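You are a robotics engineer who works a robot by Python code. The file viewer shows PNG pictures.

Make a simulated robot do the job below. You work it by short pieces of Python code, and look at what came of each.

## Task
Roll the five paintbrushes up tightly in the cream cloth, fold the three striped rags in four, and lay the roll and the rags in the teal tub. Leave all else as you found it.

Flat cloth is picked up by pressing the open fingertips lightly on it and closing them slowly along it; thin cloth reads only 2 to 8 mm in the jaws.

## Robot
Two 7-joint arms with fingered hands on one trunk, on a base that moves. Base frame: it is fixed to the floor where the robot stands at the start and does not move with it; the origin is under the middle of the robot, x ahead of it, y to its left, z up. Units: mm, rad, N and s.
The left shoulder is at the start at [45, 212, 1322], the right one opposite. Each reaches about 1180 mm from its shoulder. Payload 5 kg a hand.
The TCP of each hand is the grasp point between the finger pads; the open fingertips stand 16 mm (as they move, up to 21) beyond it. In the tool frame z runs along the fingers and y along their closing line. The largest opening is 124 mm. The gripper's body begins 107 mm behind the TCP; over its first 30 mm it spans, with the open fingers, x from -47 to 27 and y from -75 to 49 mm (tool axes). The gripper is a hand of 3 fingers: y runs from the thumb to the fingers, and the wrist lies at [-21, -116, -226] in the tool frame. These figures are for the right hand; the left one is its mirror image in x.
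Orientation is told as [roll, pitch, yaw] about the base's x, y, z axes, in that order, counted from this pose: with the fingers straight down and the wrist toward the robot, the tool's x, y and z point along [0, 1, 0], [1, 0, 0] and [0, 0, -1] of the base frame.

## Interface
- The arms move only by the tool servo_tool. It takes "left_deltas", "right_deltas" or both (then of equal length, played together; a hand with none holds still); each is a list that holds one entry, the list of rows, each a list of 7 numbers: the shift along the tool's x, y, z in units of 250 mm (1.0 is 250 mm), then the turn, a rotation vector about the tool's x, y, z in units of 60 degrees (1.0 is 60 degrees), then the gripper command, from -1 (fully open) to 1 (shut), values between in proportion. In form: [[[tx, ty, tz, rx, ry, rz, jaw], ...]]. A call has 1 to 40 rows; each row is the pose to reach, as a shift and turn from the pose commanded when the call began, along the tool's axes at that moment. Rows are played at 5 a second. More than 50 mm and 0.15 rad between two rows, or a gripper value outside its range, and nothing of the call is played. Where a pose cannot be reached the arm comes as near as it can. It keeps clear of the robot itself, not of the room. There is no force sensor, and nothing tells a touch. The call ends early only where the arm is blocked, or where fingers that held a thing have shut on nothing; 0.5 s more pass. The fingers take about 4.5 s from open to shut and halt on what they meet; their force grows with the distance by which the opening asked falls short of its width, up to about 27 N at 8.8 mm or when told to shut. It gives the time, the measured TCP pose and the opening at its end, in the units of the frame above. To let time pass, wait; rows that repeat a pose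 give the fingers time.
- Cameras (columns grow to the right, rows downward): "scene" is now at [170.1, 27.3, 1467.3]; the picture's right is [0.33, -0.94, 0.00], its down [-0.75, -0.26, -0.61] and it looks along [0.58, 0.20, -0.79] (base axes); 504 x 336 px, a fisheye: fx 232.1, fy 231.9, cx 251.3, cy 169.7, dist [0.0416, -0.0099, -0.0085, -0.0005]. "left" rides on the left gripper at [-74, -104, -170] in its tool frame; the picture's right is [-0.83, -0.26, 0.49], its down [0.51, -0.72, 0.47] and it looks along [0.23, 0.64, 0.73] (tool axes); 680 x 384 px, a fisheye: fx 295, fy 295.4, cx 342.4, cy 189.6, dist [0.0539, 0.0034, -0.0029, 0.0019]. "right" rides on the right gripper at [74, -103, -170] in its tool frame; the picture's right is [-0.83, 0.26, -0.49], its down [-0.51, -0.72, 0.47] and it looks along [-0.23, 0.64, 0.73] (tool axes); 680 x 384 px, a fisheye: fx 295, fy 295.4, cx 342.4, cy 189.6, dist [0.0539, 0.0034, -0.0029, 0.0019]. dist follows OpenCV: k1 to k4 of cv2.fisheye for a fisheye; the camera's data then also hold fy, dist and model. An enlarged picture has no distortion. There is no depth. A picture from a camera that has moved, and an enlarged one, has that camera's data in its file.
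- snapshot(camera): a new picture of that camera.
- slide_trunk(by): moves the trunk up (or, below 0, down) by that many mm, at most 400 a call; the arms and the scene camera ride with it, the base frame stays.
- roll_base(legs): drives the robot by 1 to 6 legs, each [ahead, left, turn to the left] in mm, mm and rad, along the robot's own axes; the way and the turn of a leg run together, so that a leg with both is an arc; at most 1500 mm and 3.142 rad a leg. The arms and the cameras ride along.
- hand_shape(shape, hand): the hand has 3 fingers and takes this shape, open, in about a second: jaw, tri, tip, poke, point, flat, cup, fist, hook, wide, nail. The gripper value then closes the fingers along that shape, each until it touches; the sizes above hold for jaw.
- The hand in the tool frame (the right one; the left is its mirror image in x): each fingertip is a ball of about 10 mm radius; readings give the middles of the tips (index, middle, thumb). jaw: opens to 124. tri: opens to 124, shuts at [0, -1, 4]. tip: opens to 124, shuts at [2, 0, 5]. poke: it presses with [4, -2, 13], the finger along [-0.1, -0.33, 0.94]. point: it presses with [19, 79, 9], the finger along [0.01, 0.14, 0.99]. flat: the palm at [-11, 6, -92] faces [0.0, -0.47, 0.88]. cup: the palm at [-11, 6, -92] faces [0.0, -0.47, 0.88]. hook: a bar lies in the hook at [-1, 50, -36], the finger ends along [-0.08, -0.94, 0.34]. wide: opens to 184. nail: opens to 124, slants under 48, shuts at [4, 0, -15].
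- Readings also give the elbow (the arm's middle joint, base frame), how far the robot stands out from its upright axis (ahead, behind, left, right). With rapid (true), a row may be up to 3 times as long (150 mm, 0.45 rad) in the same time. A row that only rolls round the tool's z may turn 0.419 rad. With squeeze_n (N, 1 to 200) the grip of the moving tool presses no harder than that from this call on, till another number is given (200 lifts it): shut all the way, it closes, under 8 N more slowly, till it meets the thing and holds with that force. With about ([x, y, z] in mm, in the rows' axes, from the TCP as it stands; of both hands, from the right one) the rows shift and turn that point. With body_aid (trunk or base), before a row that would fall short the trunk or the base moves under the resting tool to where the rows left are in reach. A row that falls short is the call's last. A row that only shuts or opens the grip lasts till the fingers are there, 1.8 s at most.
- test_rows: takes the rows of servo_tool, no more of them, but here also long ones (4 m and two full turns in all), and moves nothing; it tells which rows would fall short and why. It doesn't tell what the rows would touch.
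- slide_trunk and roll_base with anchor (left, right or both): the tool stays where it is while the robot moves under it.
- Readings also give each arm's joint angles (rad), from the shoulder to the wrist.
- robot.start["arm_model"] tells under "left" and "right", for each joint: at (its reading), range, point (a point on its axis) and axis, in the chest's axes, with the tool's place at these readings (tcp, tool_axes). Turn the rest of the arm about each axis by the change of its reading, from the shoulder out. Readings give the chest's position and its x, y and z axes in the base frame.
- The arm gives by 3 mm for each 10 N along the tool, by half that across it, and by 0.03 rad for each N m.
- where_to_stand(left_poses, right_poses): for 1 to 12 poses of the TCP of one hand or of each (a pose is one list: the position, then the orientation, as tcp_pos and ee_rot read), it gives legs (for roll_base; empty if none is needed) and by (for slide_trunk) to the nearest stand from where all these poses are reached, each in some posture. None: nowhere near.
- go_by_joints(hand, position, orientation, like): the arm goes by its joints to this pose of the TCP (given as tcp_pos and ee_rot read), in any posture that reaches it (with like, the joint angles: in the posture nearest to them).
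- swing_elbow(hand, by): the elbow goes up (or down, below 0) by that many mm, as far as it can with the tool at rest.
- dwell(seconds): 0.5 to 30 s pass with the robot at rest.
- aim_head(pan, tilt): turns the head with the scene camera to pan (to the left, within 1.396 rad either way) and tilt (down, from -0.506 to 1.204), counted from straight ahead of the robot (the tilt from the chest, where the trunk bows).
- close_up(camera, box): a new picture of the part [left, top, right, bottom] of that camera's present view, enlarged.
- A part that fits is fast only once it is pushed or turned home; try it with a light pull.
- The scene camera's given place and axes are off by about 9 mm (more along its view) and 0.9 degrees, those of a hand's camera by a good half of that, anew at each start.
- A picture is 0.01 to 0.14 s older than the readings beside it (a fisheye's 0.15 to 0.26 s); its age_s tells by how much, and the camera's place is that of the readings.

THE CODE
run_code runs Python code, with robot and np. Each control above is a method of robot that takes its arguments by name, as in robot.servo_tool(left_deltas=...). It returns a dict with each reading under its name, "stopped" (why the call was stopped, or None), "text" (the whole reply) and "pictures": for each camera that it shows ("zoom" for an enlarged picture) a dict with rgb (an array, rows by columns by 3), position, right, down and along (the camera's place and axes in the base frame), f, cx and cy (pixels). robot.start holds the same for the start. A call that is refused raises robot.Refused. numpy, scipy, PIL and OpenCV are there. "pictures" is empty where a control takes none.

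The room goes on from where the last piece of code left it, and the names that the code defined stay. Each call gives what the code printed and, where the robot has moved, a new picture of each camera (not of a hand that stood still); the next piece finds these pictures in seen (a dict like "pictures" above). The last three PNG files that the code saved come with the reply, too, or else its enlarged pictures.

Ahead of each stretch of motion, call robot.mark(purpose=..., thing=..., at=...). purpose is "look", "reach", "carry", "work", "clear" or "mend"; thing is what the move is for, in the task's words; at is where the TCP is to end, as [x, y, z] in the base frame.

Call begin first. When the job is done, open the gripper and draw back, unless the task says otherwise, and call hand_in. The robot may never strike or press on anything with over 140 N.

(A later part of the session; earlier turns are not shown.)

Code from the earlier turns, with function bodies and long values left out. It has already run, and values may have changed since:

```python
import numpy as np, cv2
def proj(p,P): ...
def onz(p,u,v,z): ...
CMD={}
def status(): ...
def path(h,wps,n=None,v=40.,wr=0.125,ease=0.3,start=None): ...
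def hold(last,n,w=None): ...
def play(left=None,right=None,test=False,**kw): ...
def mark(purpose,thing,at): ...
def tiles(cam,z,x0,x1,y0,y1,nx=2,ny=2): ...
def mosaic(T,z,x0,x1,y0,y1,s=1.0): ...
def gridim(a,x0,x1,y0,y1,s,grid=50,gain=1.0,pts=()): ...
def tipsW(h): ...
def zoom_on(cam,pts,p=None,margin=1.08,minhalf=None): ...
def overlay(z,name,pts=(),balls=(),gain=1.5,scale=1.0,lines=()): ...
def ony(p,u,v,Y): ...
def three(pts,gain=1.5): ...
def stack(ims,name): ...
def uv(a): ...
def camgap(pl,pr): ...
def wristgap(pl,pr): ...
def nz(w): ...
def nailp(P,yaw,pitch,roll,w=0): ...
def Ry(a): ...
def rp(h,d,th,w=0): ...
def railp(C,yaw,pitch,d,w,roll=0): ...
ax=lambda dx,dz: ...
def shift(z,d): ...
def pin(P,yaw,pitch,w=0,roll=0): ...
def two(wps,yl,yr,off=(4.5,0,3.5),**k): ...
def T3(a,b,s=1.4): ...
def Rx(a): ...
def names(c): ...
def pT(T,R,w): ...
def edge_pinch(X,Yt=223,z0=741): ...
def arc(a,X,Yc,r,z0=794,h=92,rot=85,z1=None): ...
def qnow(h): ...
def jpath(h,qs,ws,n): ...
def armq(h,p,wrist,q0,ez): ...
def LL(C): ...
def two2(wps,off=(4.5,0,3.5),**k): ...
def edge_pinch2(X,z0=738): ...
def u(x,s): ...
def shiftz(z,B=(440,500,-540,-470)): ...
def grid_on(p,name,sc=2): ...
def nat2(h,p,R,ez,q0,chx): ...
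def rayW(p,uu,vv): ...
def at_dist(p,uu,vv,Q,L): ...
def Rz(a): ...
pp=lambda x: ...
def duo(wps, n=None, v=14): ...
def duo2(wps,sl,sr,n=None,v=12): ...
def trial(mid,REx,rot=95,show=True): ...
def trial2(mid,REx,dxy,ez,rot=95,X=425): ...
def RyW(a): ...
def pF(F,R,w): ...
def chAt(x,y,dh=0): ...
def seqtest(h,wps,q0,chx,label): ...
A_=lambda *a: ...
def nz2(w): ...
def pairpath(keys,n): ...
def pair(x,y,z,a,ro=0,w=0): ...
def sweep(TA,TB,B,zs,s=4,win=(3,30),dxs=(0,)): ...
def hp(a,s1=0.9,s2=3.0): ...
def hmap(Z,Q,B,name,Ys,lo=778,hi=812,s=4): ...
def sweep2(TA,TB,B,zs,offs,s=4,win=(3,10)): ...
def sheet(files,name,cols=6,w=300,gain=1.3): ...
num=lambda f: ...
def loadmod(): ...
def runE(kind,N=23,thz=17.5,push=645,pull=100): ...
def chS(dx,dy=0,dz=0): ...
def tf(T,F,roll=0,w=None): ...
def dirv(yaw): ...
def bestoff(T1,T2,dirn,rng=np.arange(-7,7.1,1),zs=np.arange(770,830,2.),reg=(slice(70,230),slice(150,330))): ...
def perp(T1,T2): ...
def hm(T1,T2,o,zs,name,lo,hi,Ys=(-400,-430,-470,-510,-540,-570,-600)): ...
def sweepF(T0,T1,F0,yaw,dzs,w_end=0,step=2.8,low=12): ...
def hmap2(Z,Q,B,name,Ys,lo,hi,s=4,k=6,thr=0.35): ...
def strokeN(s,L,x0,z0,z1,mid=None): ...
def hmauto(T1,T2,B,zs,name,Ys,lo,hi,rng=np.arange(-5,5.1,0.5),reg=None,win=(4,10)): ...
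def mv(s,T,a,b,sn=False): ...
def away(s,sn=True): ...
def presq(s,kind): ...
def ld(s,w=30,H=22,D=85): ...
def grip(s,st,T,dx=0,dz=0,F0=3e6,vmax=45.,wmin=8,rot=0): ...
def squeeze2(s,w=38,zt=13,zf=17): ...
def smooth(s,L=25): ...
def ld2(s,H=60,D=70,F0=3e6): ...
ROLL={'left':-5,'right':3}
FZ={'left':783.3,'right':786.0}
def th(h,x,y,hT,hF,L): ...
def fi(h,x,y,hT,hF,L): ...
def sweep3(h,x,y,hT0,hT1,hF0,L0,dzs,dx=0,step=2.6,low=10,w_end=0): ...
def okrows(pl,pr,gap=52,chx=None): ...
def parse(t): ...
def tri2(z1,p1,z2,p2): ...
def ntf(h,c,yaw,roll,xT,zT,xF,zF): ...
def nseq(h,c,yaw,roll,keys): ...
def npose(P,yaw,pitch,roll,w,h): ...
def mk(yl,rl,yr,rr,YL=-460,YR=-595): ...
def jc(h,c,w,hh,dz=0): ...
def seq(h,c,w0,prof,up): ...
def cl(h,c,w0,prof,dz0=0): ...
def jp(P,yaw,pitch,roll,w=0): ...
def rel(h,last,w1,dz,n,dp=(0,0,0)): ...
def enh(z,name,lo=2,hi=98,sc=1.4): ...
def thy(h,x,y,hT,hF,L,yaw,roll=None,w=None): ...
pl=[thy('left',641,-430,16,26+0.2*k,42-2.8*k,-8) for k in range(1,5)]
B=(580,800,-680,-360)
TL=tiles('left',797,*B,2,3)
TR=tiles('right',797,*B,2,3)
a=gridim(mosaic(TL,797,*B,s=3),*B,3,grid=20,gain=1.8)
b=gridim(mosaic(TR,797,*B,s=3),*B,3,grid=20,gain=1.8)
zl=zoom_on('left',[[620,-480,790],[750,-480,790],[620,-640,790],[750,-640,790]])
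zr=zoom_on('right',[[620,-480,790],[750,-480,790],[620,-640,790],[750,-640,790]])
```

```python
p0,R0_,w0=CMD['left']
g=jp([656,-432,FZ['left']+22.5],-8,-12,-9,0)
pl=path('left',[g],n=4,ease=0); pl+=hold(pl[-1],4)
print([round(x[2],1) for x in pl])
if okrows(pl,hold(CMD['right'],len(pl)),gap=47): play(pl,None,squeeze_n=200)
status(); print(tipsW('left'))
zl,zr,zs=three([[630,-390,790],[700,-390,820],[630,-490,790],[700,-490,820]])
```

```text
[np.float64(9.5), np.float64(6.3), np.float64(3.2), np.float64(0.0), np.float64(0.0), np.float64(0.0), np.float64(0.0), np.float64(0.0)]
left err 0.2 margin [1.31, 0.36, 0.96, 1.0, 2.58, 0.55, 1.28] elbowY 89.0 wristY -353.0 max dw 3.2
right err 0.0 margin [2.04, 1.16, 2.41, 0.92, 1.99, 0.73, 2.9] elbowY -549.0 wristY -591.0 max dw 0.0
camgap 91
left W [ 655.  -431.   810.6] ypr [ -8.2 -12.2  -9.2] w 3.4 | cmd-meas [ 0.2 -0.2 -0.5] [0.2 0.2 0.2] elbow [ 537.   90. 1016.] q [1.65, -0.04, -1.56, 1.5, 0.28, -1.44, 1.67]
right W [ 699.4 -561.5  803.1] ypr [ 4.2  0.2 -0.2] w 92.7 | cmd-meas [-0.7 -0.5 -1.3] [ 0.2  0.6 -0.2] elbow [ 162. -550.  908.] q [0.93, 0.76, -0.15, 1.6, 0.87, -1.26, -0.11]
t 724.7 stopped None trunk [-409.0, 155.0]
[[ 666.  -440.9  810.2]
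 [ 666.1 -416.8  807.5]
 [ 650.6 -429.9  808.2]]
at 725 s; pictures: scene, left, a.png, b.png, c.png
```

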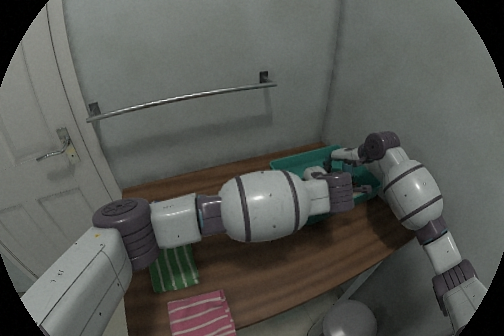

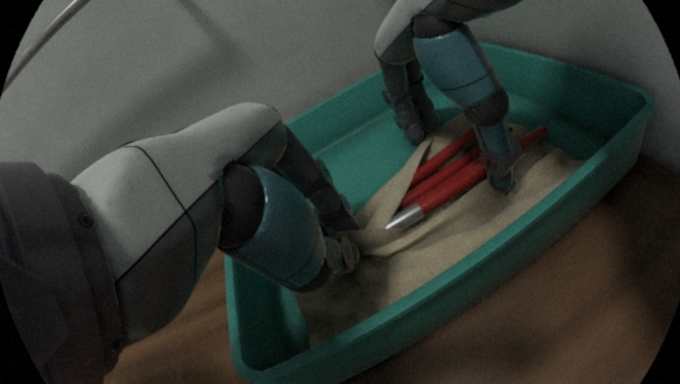

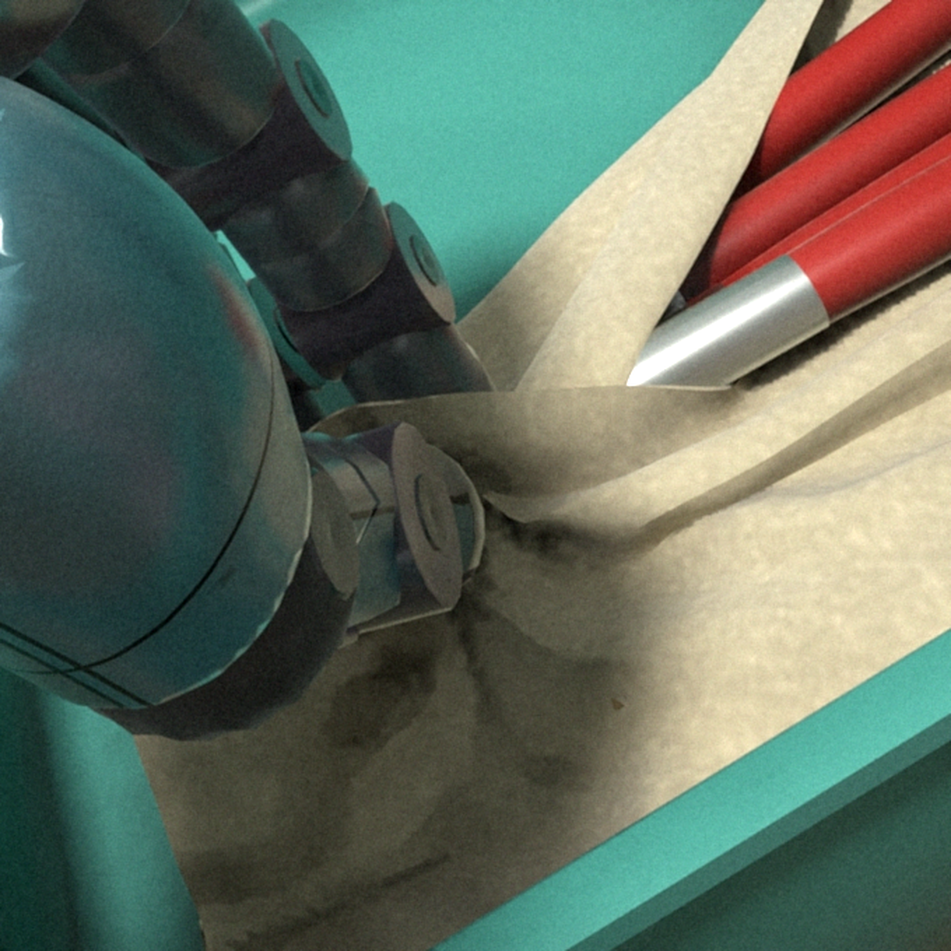

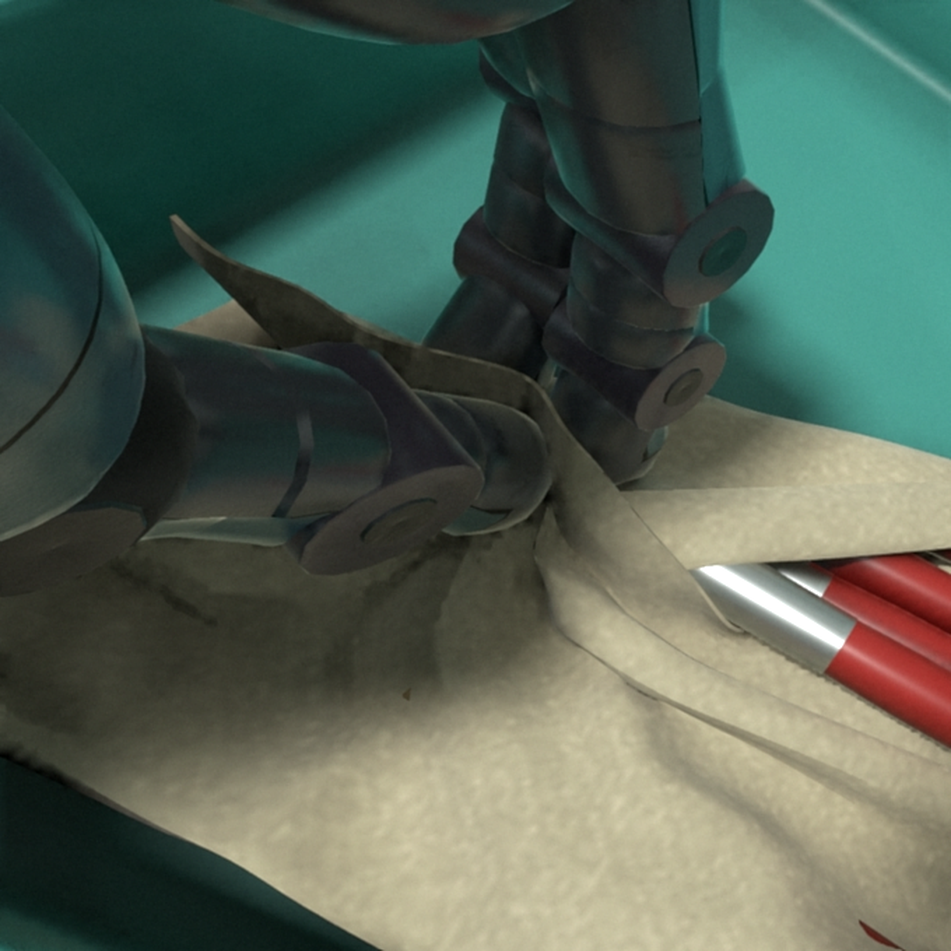

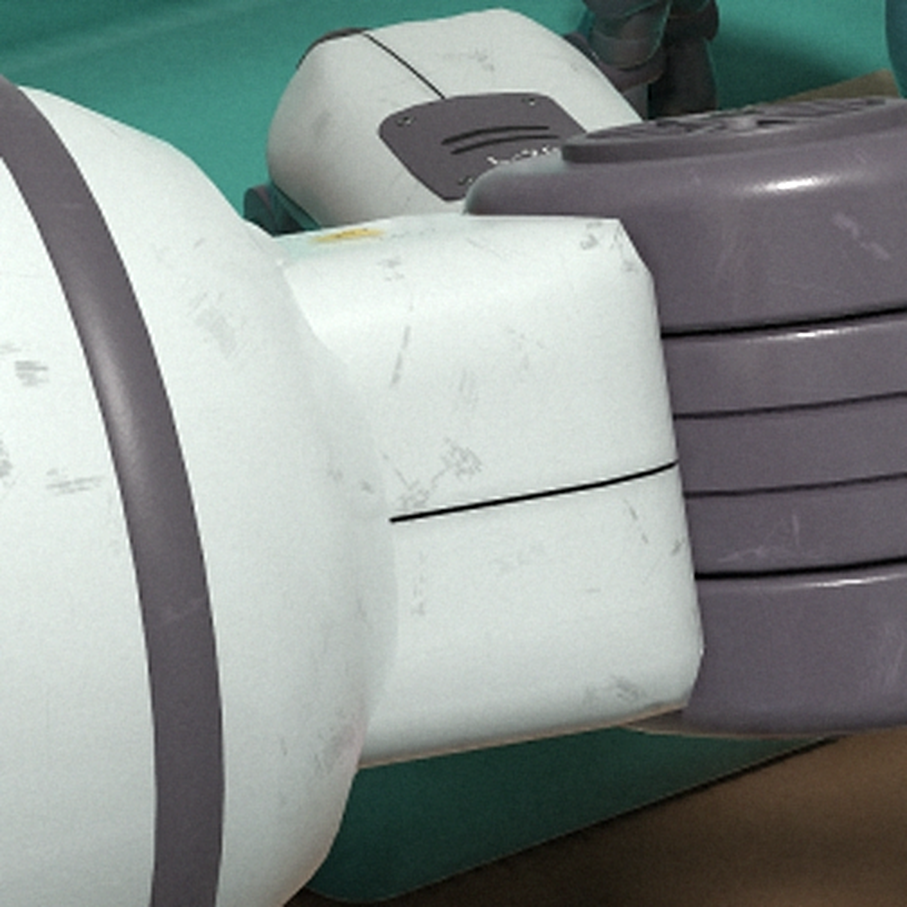

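```python
g1=jp([645,-436,828],-12,-8,-9,0); g2=jp([625,-442,850],-16,-4,-9,0)
pl=path('left',[g1,g2],n=12)
gr=th('right',644,-566,19.5,13,111)
pr=path('right',[gr],n=3); pr+=hold(pr[-1],len(pl)-len(pr))
mark('mend','cream cloth: open the loose end',g2[0])
if okrows(pl,pr,gap=47): play(pl,pr,squeeze_n=200)
status()
zl,zr,zs=three([[590,-390,790],[760,-390,820],[590,-640,790],[760,-640,820]])
```

```text
left err 0.1 margin [1.27, 0.36, 1.01, 0.97, 2.37, 0.56, 1.34] elbowY 89.0 wristY -353.0 max dw 0.0
right err 0.1 margin [2.0, 1.16, 2.39, 0.92, 1.99, 0.68, 2.9] elbowY -551.0 wristY -591.0 max dw 0.9
camgap 93
left W [ 625.5 -440.3  854.4] ypr [-16.   -4.1  -9.1] w 2.4 | cmd-meas [-0.6 -1.  -0.1] [0.1 0.1 0.1] elbow [ 553.   92. 1052.] q [1.73, -0.03, -1.51, 1.55, 0.52, -1.41, 1.54]
right W [ 699.9 -562.3  806.3] ypr [ 4.1  3.2 -0.1] w 91.3 | cmd-meas [-0.3  0.2  0.3] [ 0.1  0.2 -0.1] elbow [ 175. -550.  916.] q [0.97, 0.76, -0.18, 1.58, 0.87, -1.32, -0.1]
t 727.6 stopped None trunk [-409.0, 155.0]
at 728 s; pictures: scene, right, left, a.png, b.png, c.png
```

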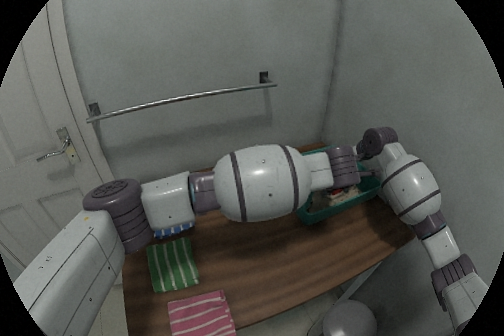

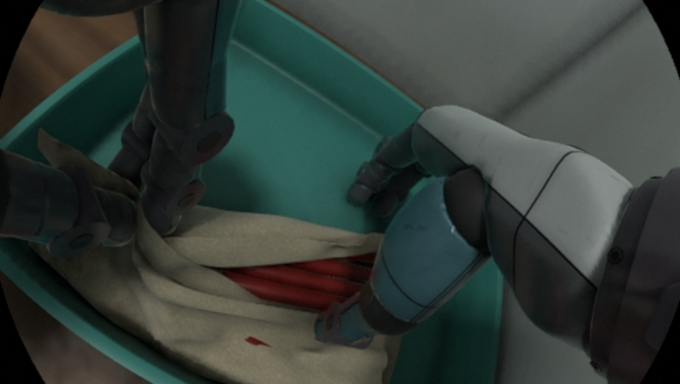

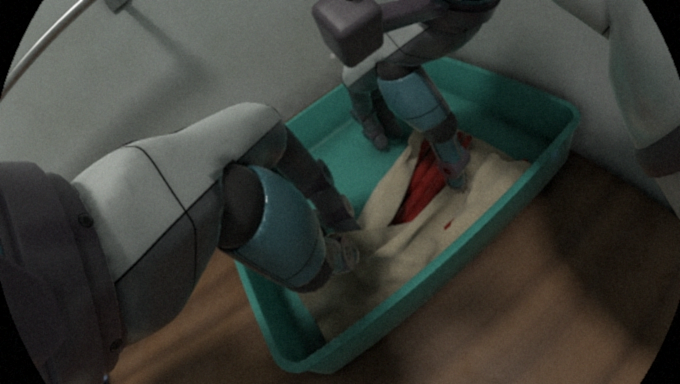

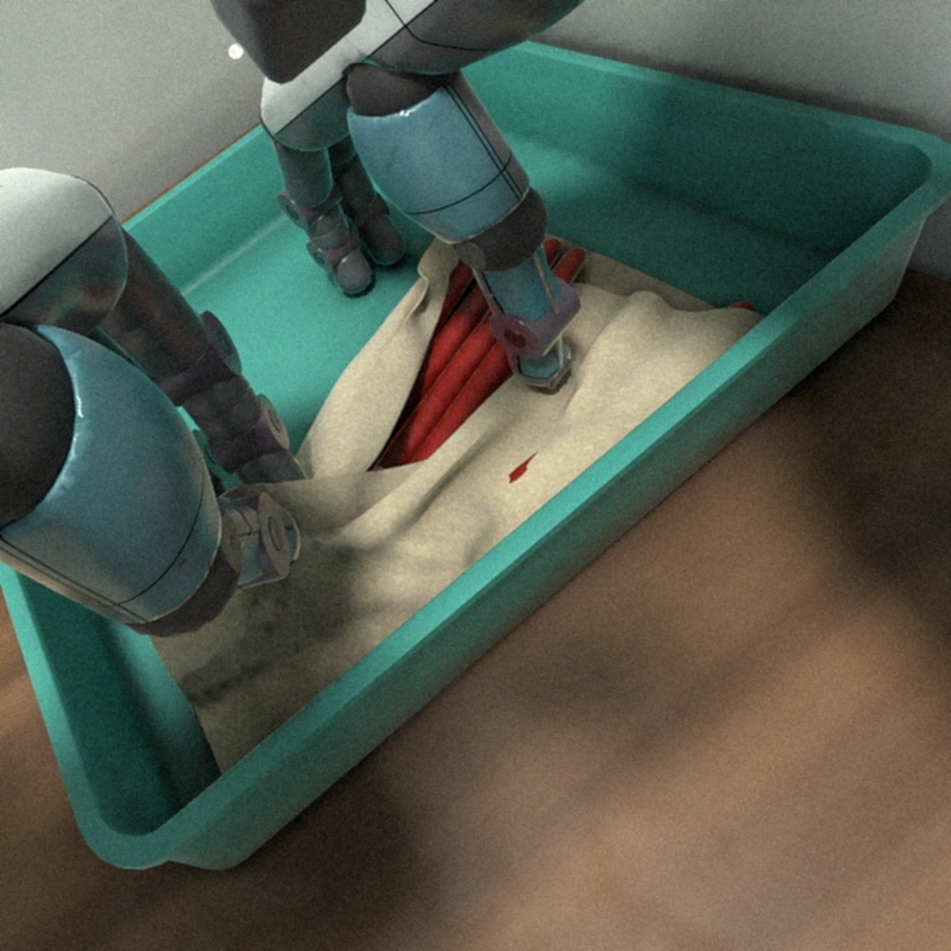

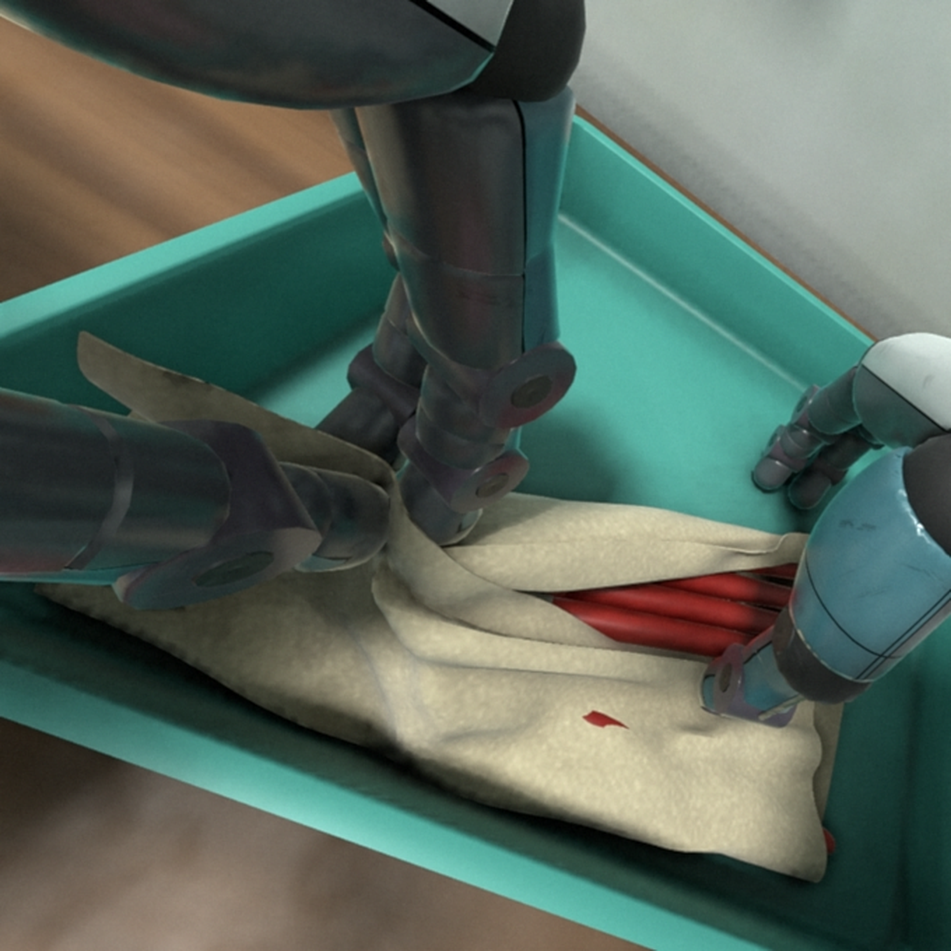

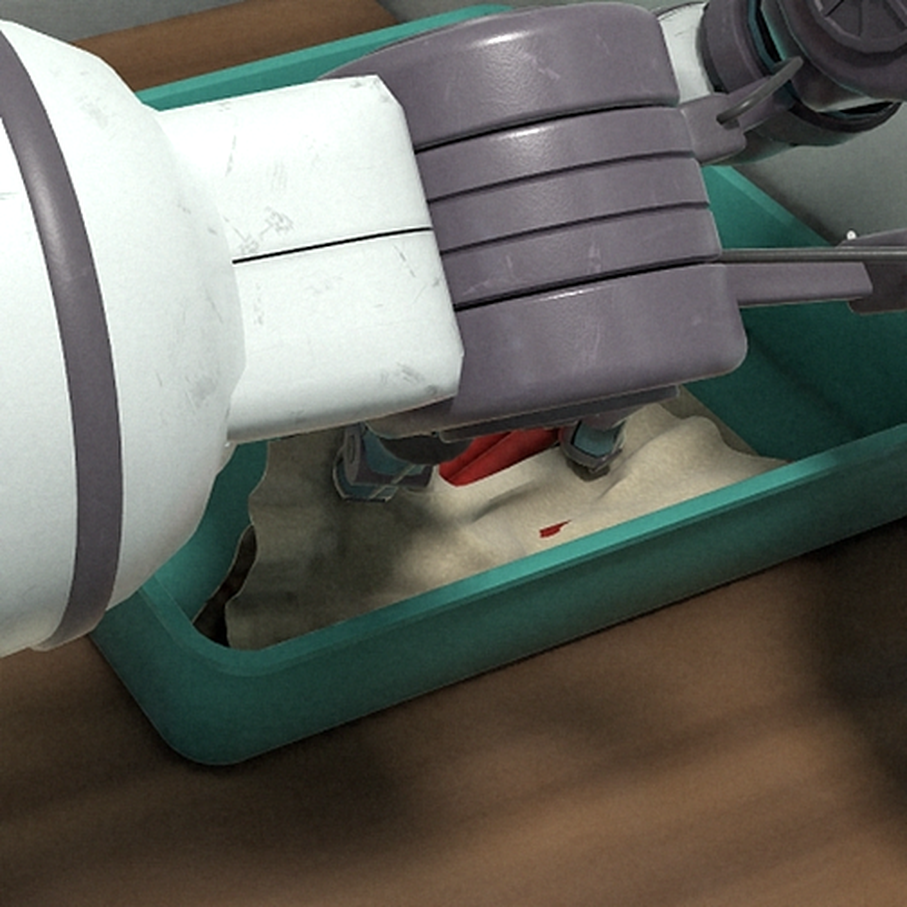

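```python
B=(580,780,-680,-360)
TL=tiles('left',797,*B,2,3); TR=tiles('right',797,*B,2,3)
a=gridim(mosaic(TL,797,*B,s=3),*B,3,grid=20,gain=1.8); b=gridim(mosaic(TR,797,*B,s=3),*B,3,grid=20,gain=1.8)
stack([a,b],'a.png')
zr=zoom_on('right',[[630,-460,830]],minhalf=70); overlay(zr,'b.png',gain=2.2,scale=1.4)
zs=zoom_on('scene',[[630,-400,810]],minhalf=22); overlay(zs,'c.png',gain=2.4,scale=1.8)
```

```text
at 728 s; pictures: a.png, b.png, c.png
```

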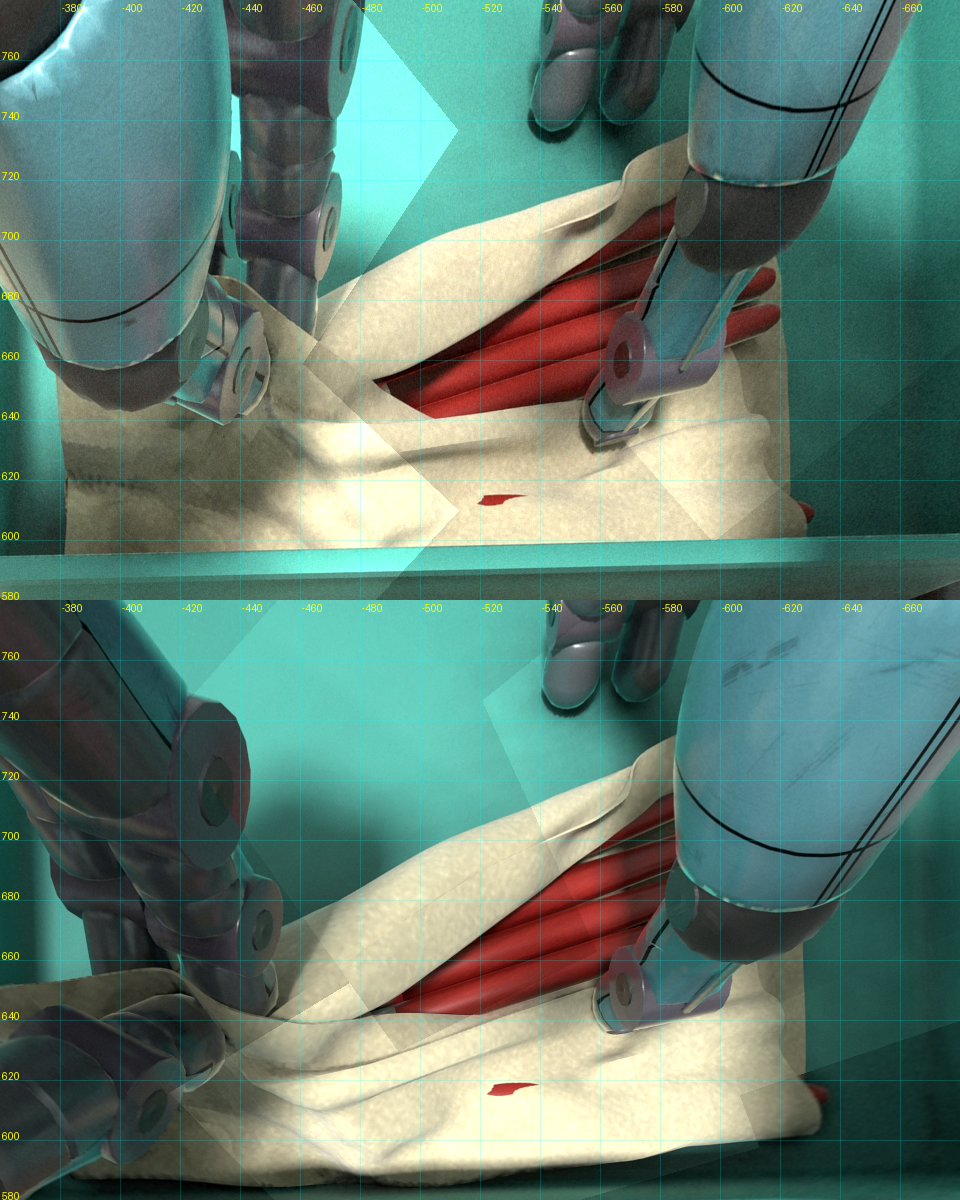

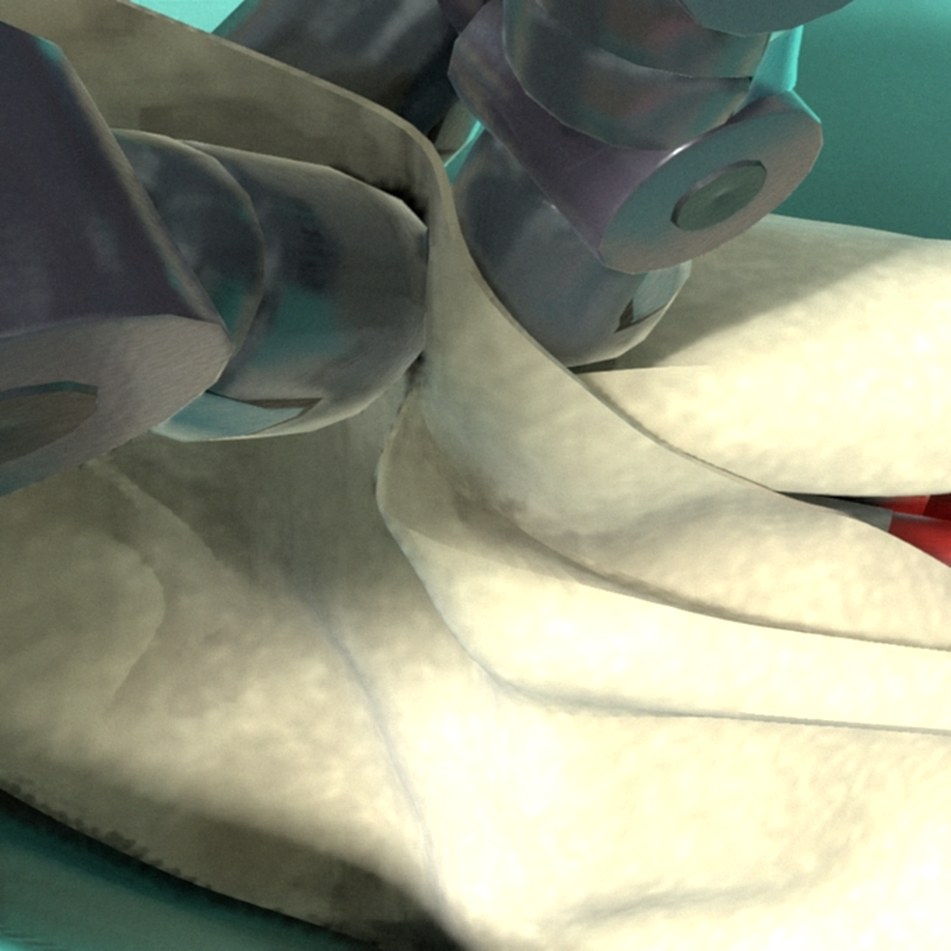

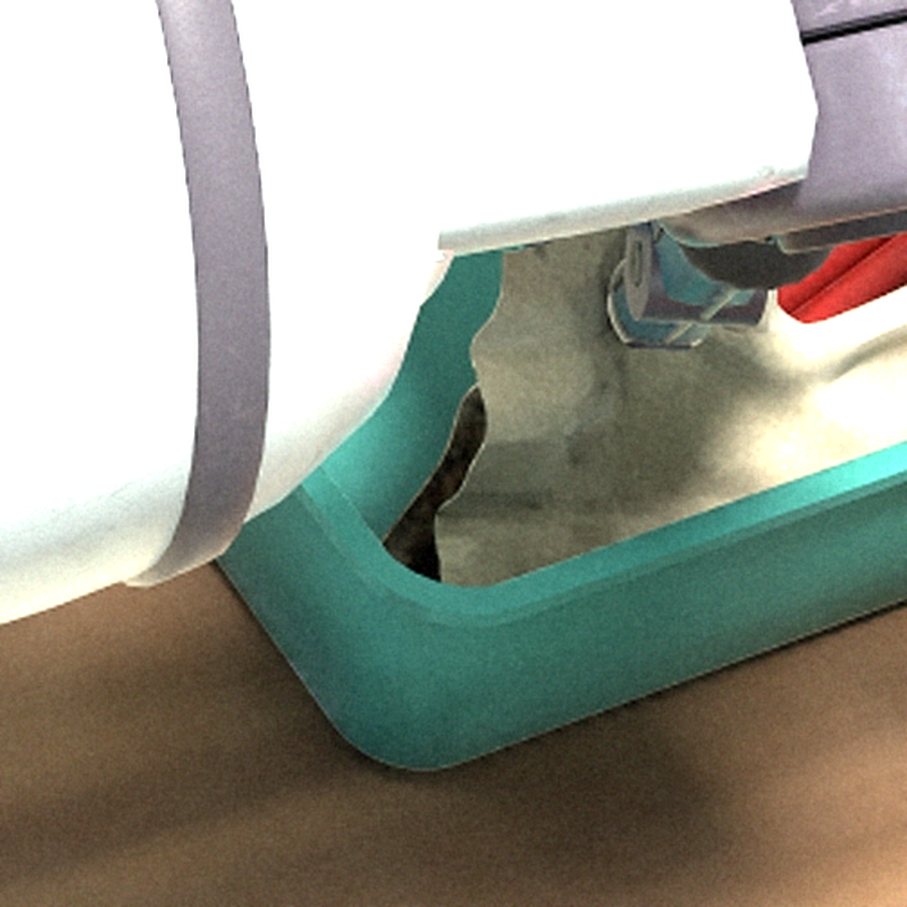

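```python
g1=jp([648,-435,823],-12,-8,-9,0)
pl=path('left',[g1],n=7)
pl+=[jp([648,-435,823],-12,-8,-9,w) for w in (4,8,12,12)]
if okrows(pl,hold(CMD['right'],len(pl)),gap=47): play(pl,None,squeeze_n=200)
status(); print(tipsW('left'))
zl,zr,zs=three([[610,-390,790],[700,-390,830],[610,-520,790],[700,-520,830]])
```

```text
left err 0.0 margin [1.24, 0.37, 1.01, 0.97, 2.35, 0.6, 1.39] elbowY 91.0 wristY -351.0 max dw 4.0
right err 0.0 margin [2.0, 1.16, 2.39, 0.94, 1.99, 0.68, 2.9] elbowY -551.0 wristY -590.0 max dw 0.0
camgap 99
left W [ 647.9 -433.8  827.7] ypr [-12.2  -8.   -9.2] w 10.8 | cmd-meas [-0.4 -0.4 -0.4] [ 0.2 -0.   0.2] elbow [ 547.   95. 1036.] q [1.69, -0.03, -1.54, 1.52, 0.4, -1.4, 1.6]
right W [ 699.9 -562.4  806.6] ypr [ 4.1  3.3 -0.1] w 91.0 | cmd-meas [-0.2  0.3  0. ] [ 0.1  0.  -0.1] elbow [ 175. -550.  916.] q [0.97, 0.76, -0.18, 1.58, 0.87, -1.32, -0.1]
t 730.5 stopped None trunk [-409.0, 155.0]
[[ 661.8 -445.2  826.3]
 [ 666.6 -422.3  822.2]
 [ 631.3 -431.3  821.8]]
at 731 s; pictures: scene, left, a.png, b.png, c.png
```

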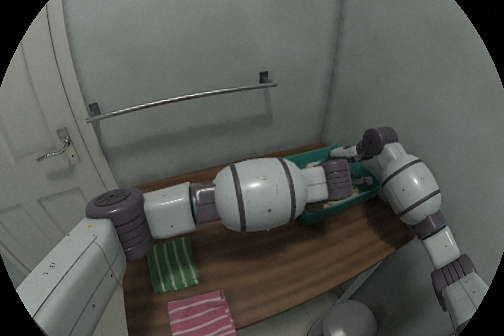

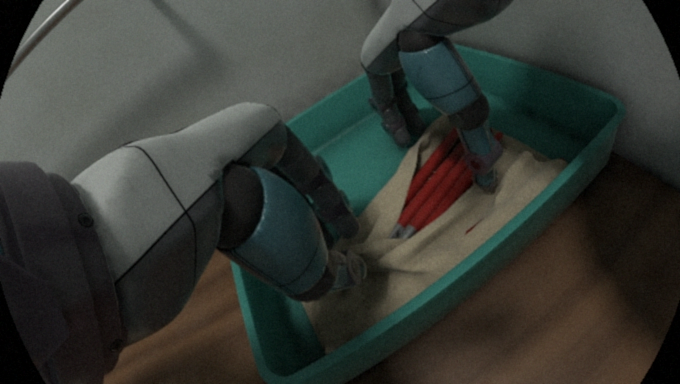

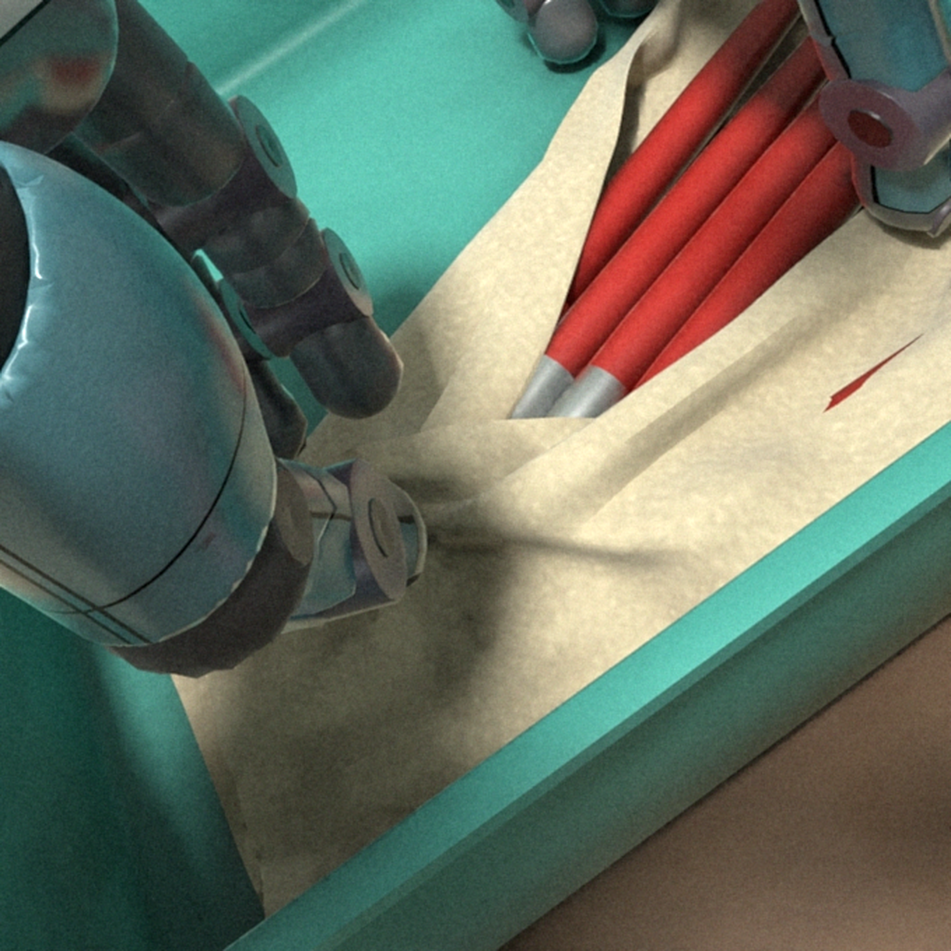

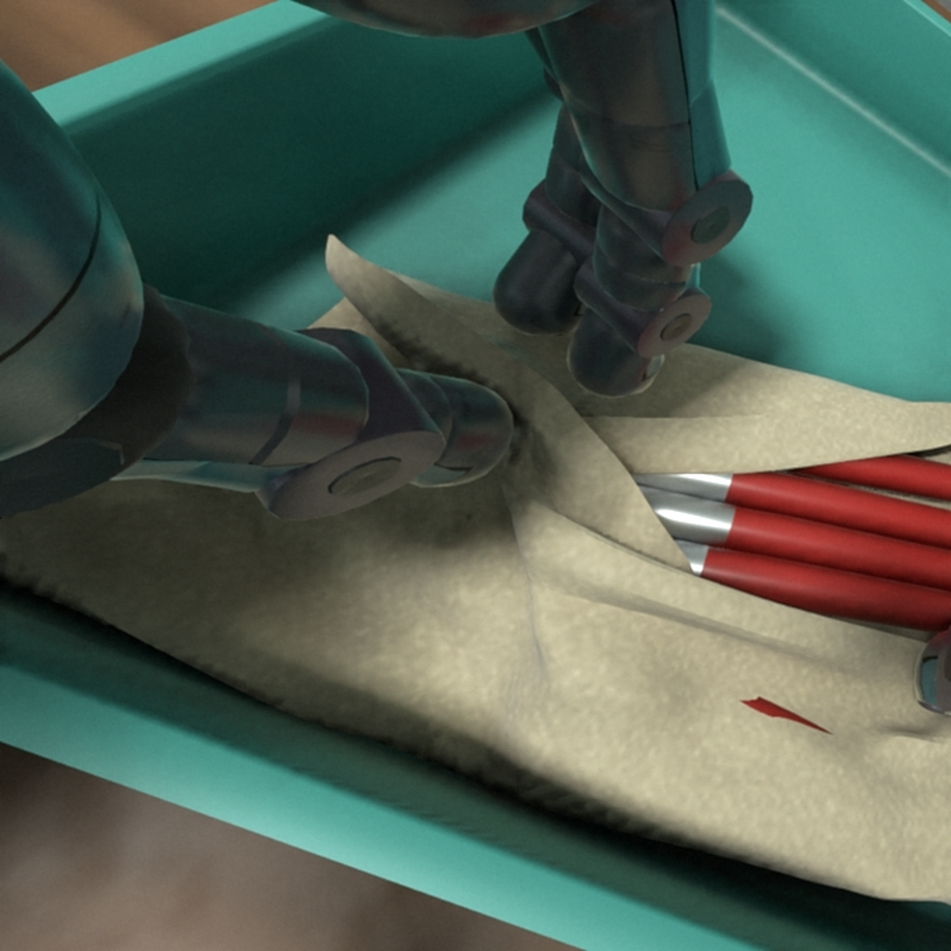

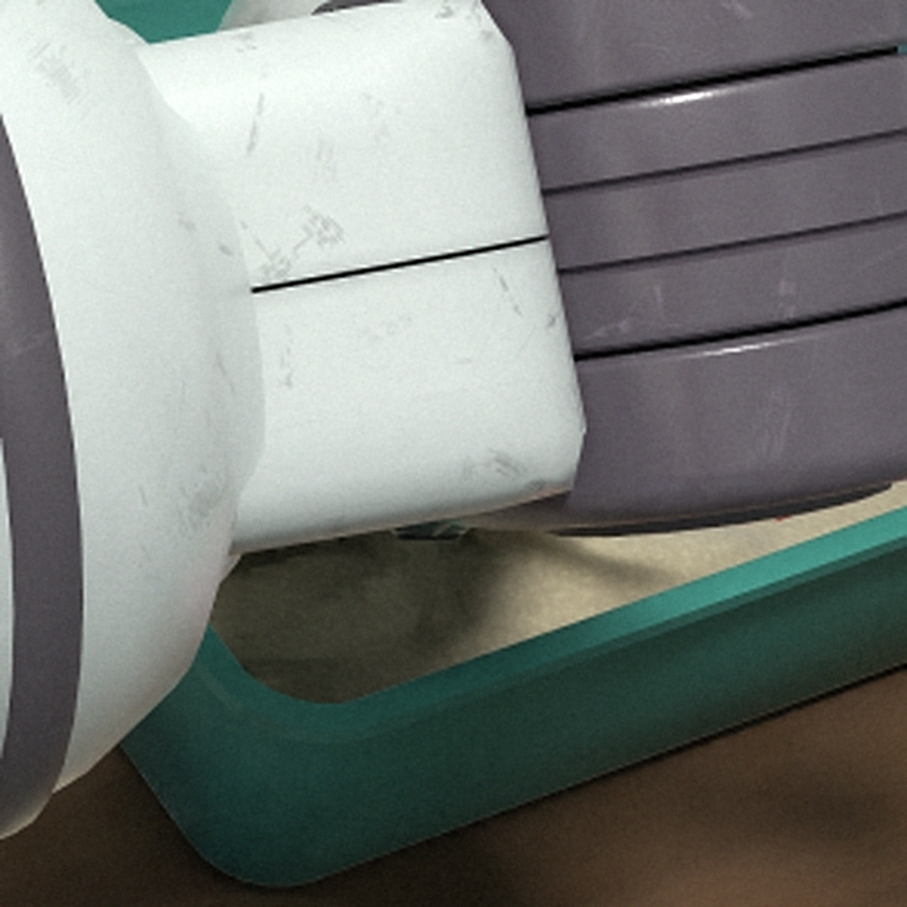

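```python
def curve_match(z1,c1,z2,c2,s1=1.4,s2=1.4,zs=np.arange(780,880,0.5)):
    c2=np.array(c2,float); t=np.linspace(0,len(c2)-1,200); C=np.stack([np.interp(t,range(len(c2)),c2[:,i]) for i in (0,1)],1)
    for a,b in c1:
        best=min(((np.linalg.norm(C-(proj(z2,onz(z1,u(a,s1),u(b,s1),zz))+.5)*s2,axis=1).min(),zz) for zz in zs))
        print((a,b),round(best[0],1),np.round(onz(z1,u(a,s1),u(b,s1),best[1])))
curve_match(zr,[(470,330),(510,362),(550,388),(585,420),(635,480),(665,525)],zl,[(310,452),(350,441),(420,431),(470,420),(510,418),(590,418)])
print('ferrules',tri2(zr,(u(732,1.4),u(488,1.4)),zl,(u(560,1.4),u(366,1.4))),tri2(zr,(u(731,1.4),u(525,1.4)),zl,(u(610,1.4),u(377,1.4))))
print('index',tri2(zr,(u(612,1.4),u(358,1.4)),zl,(u(362,1.4),u(380,1.4))))
enh(zr,'b.png'); enh(zl,'a.png')
```

```text
(470, 330) 39.3 [ 650. -426.  834.]
(510, 362) 0.2 [ 652. -432.  824.]
(550, 388) 0.8 [ 654. -440.  818.]
(585, 420) 0.1 [ 653. -449.  811.]
(635, 480) 0.5 [ 649. -466.  804.]
(665, 525) 0.5 [ 644. -478.  796.]
ferrules [ 665.5 -486.2  784.3] [ 655.9 -492.5  784.3]
index [ 666.9 -446.   817.6]
at 731 s; pictures: b.png, a.png
```

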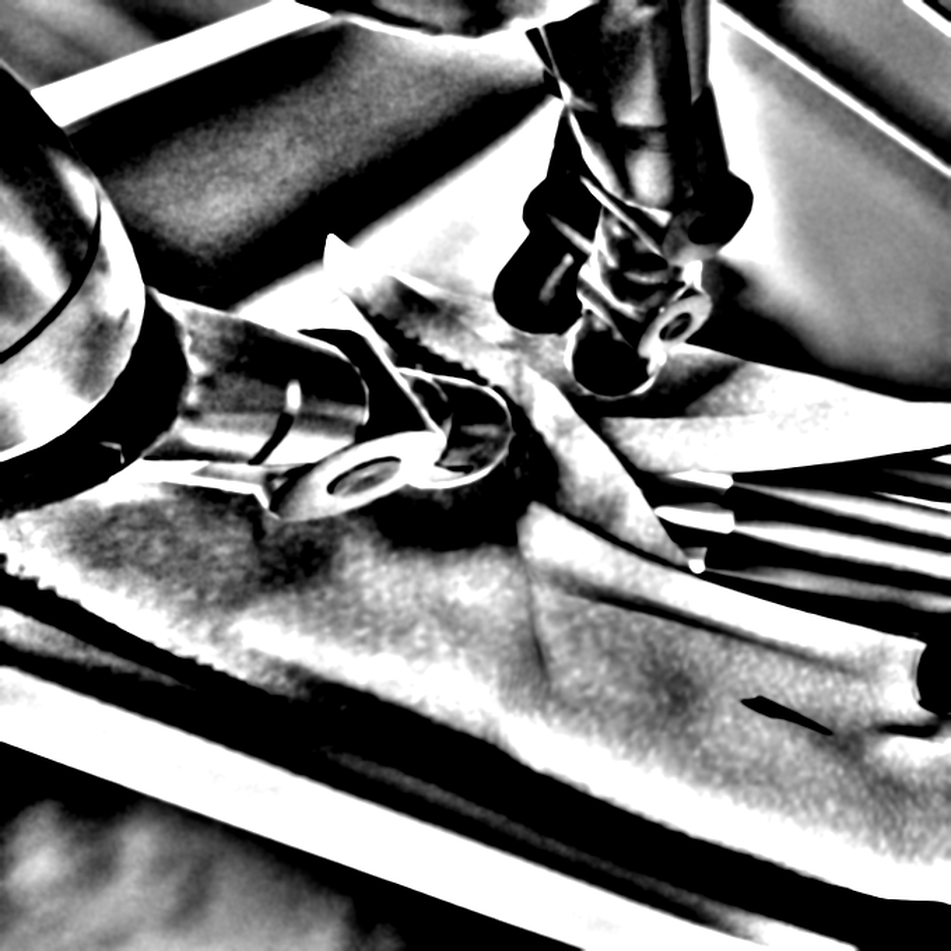

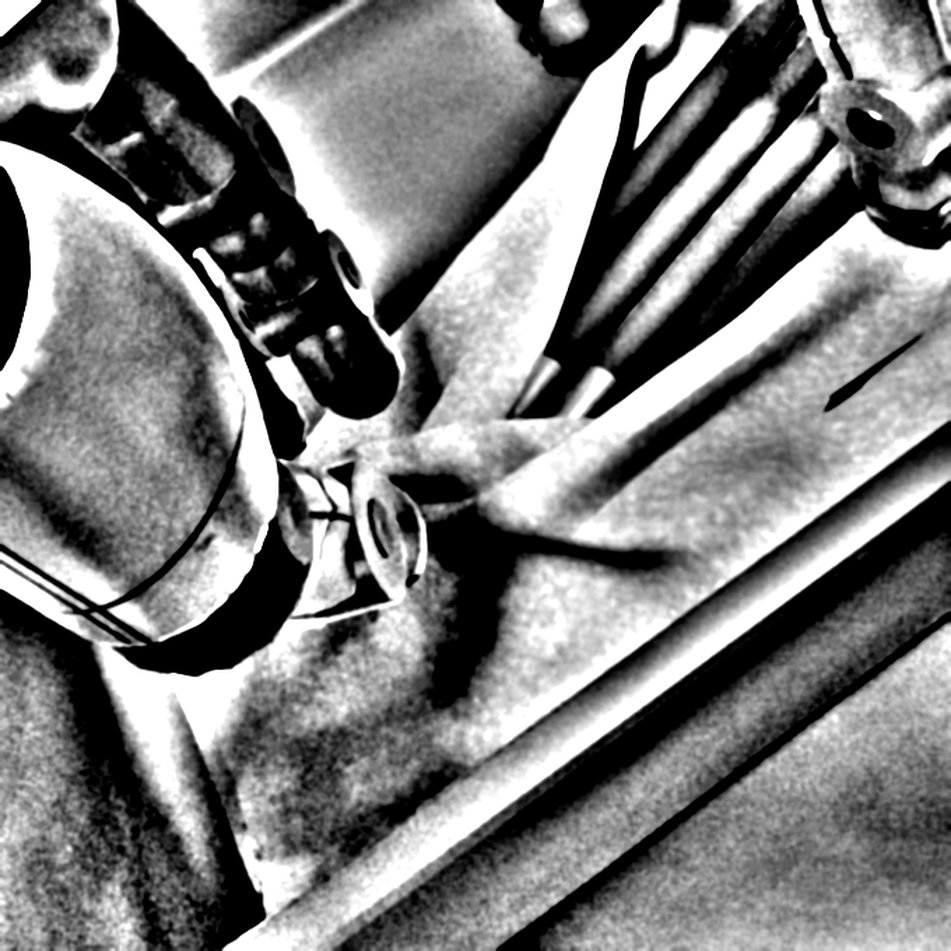

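```python
pl=[jp([649,-432.5,820],-12,-8,-9,14),jp([649,-431,819],-12,-6,-9,14)]+[jp([648,-431,819],-12,-6,-9,w) for w in (9,4,0,0,0,0)]
if okrows(pl,hold(CMD['right'],len(pl)),gap=47): play(pl,None,squeeze_n=200)
status()
pl=path('left',[jp([630,-438,843],-15,-4,-9,0)],n=7)
if okrows(pl,hold(CMD['right'],len(pl)),gap=47): play(pl,None,squeeze_n=200)
status()
zl,zr,zs=three([[590,-390,790],[760,-390,820],[590,-640,790],[760,-640,820]])
```

```text
left err 0.2 margin [1.28, 0.38, 1.02, 1.0, 2.43, 0.6, 1.4] elbowY 96.0 wristY -346.0 max dw 5
right err 0.0 margin [2.0, 1.16, 2.39, 0.94, 1.99, 0.68, 2.9] elbowY -551.0 wristY -590.0 max dw 0.0
camgap 94
left W [ 647.9 -430.2  824. ] ypr [-12.2  -5.9  -9.4] w 0.6 | cmd-meas [-0.2 -0.  -0.7] [ 0.4 -0.2  0.2] elbow [ 548.   98. 1037.] q [1.7, -0.02, -1.54, 1.51, 0.44, -1.39, 1.59]
right W [ 699.9 -561.9  807. ] ypr [ 4.1  3.2 -0.1] w 91.0 | cmd-meas [-0.2 -0.2 -0.4] [ 0.1  0.2 -0.1] elbow [ 175. -550.  916.] q [0.97, 0.76, -0.18, 1.58, 0.87, -1.32, -0.1]
t 733.6 stopped None trunk [-409.0, 155.0]
left err 0.0 margin [1.25, 0.37, 1.03, 0.98, 2.35, 0.6, 1.41] elbowY 93.0 wristY -349.0 max dw 0.0
right err 0.0 margin [2.0, 1.16, 2.39, 0.94, 1.99, 0.68, 2.9] elbowY -551.0 wristY -590.0 max dw 0.0
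camgap 96
left W [ 630.2 -436.6  847.8] ypr [-15.   -4.2  -9.2] w 0.8 | cmd-meas [-0.3 -0.7 -0.5] [0.3 0.1 0. ] elbow [ 550.   94. 1046.] q [1.71, -0.03, -1.51, 1.54, 0.5, -1.41, 1.54]
right W [ 699.9 -561.9  806.8] ypr [ 4.1  3.2 -0.1] w 91.2 | cmd-meas [-0.2 -0.2 -0.2] [ 0.1  0.2 -0.1] elbow [ 175. -551.  915.] q [0.97, 0.76, -0.18, 1.58, 0.87, -1.32, -0.1]
t 735.6 stopped None trunk [-409.0, 155.0]
at 736 s; pictures: scene, left, a.png, b.png, c.png
```

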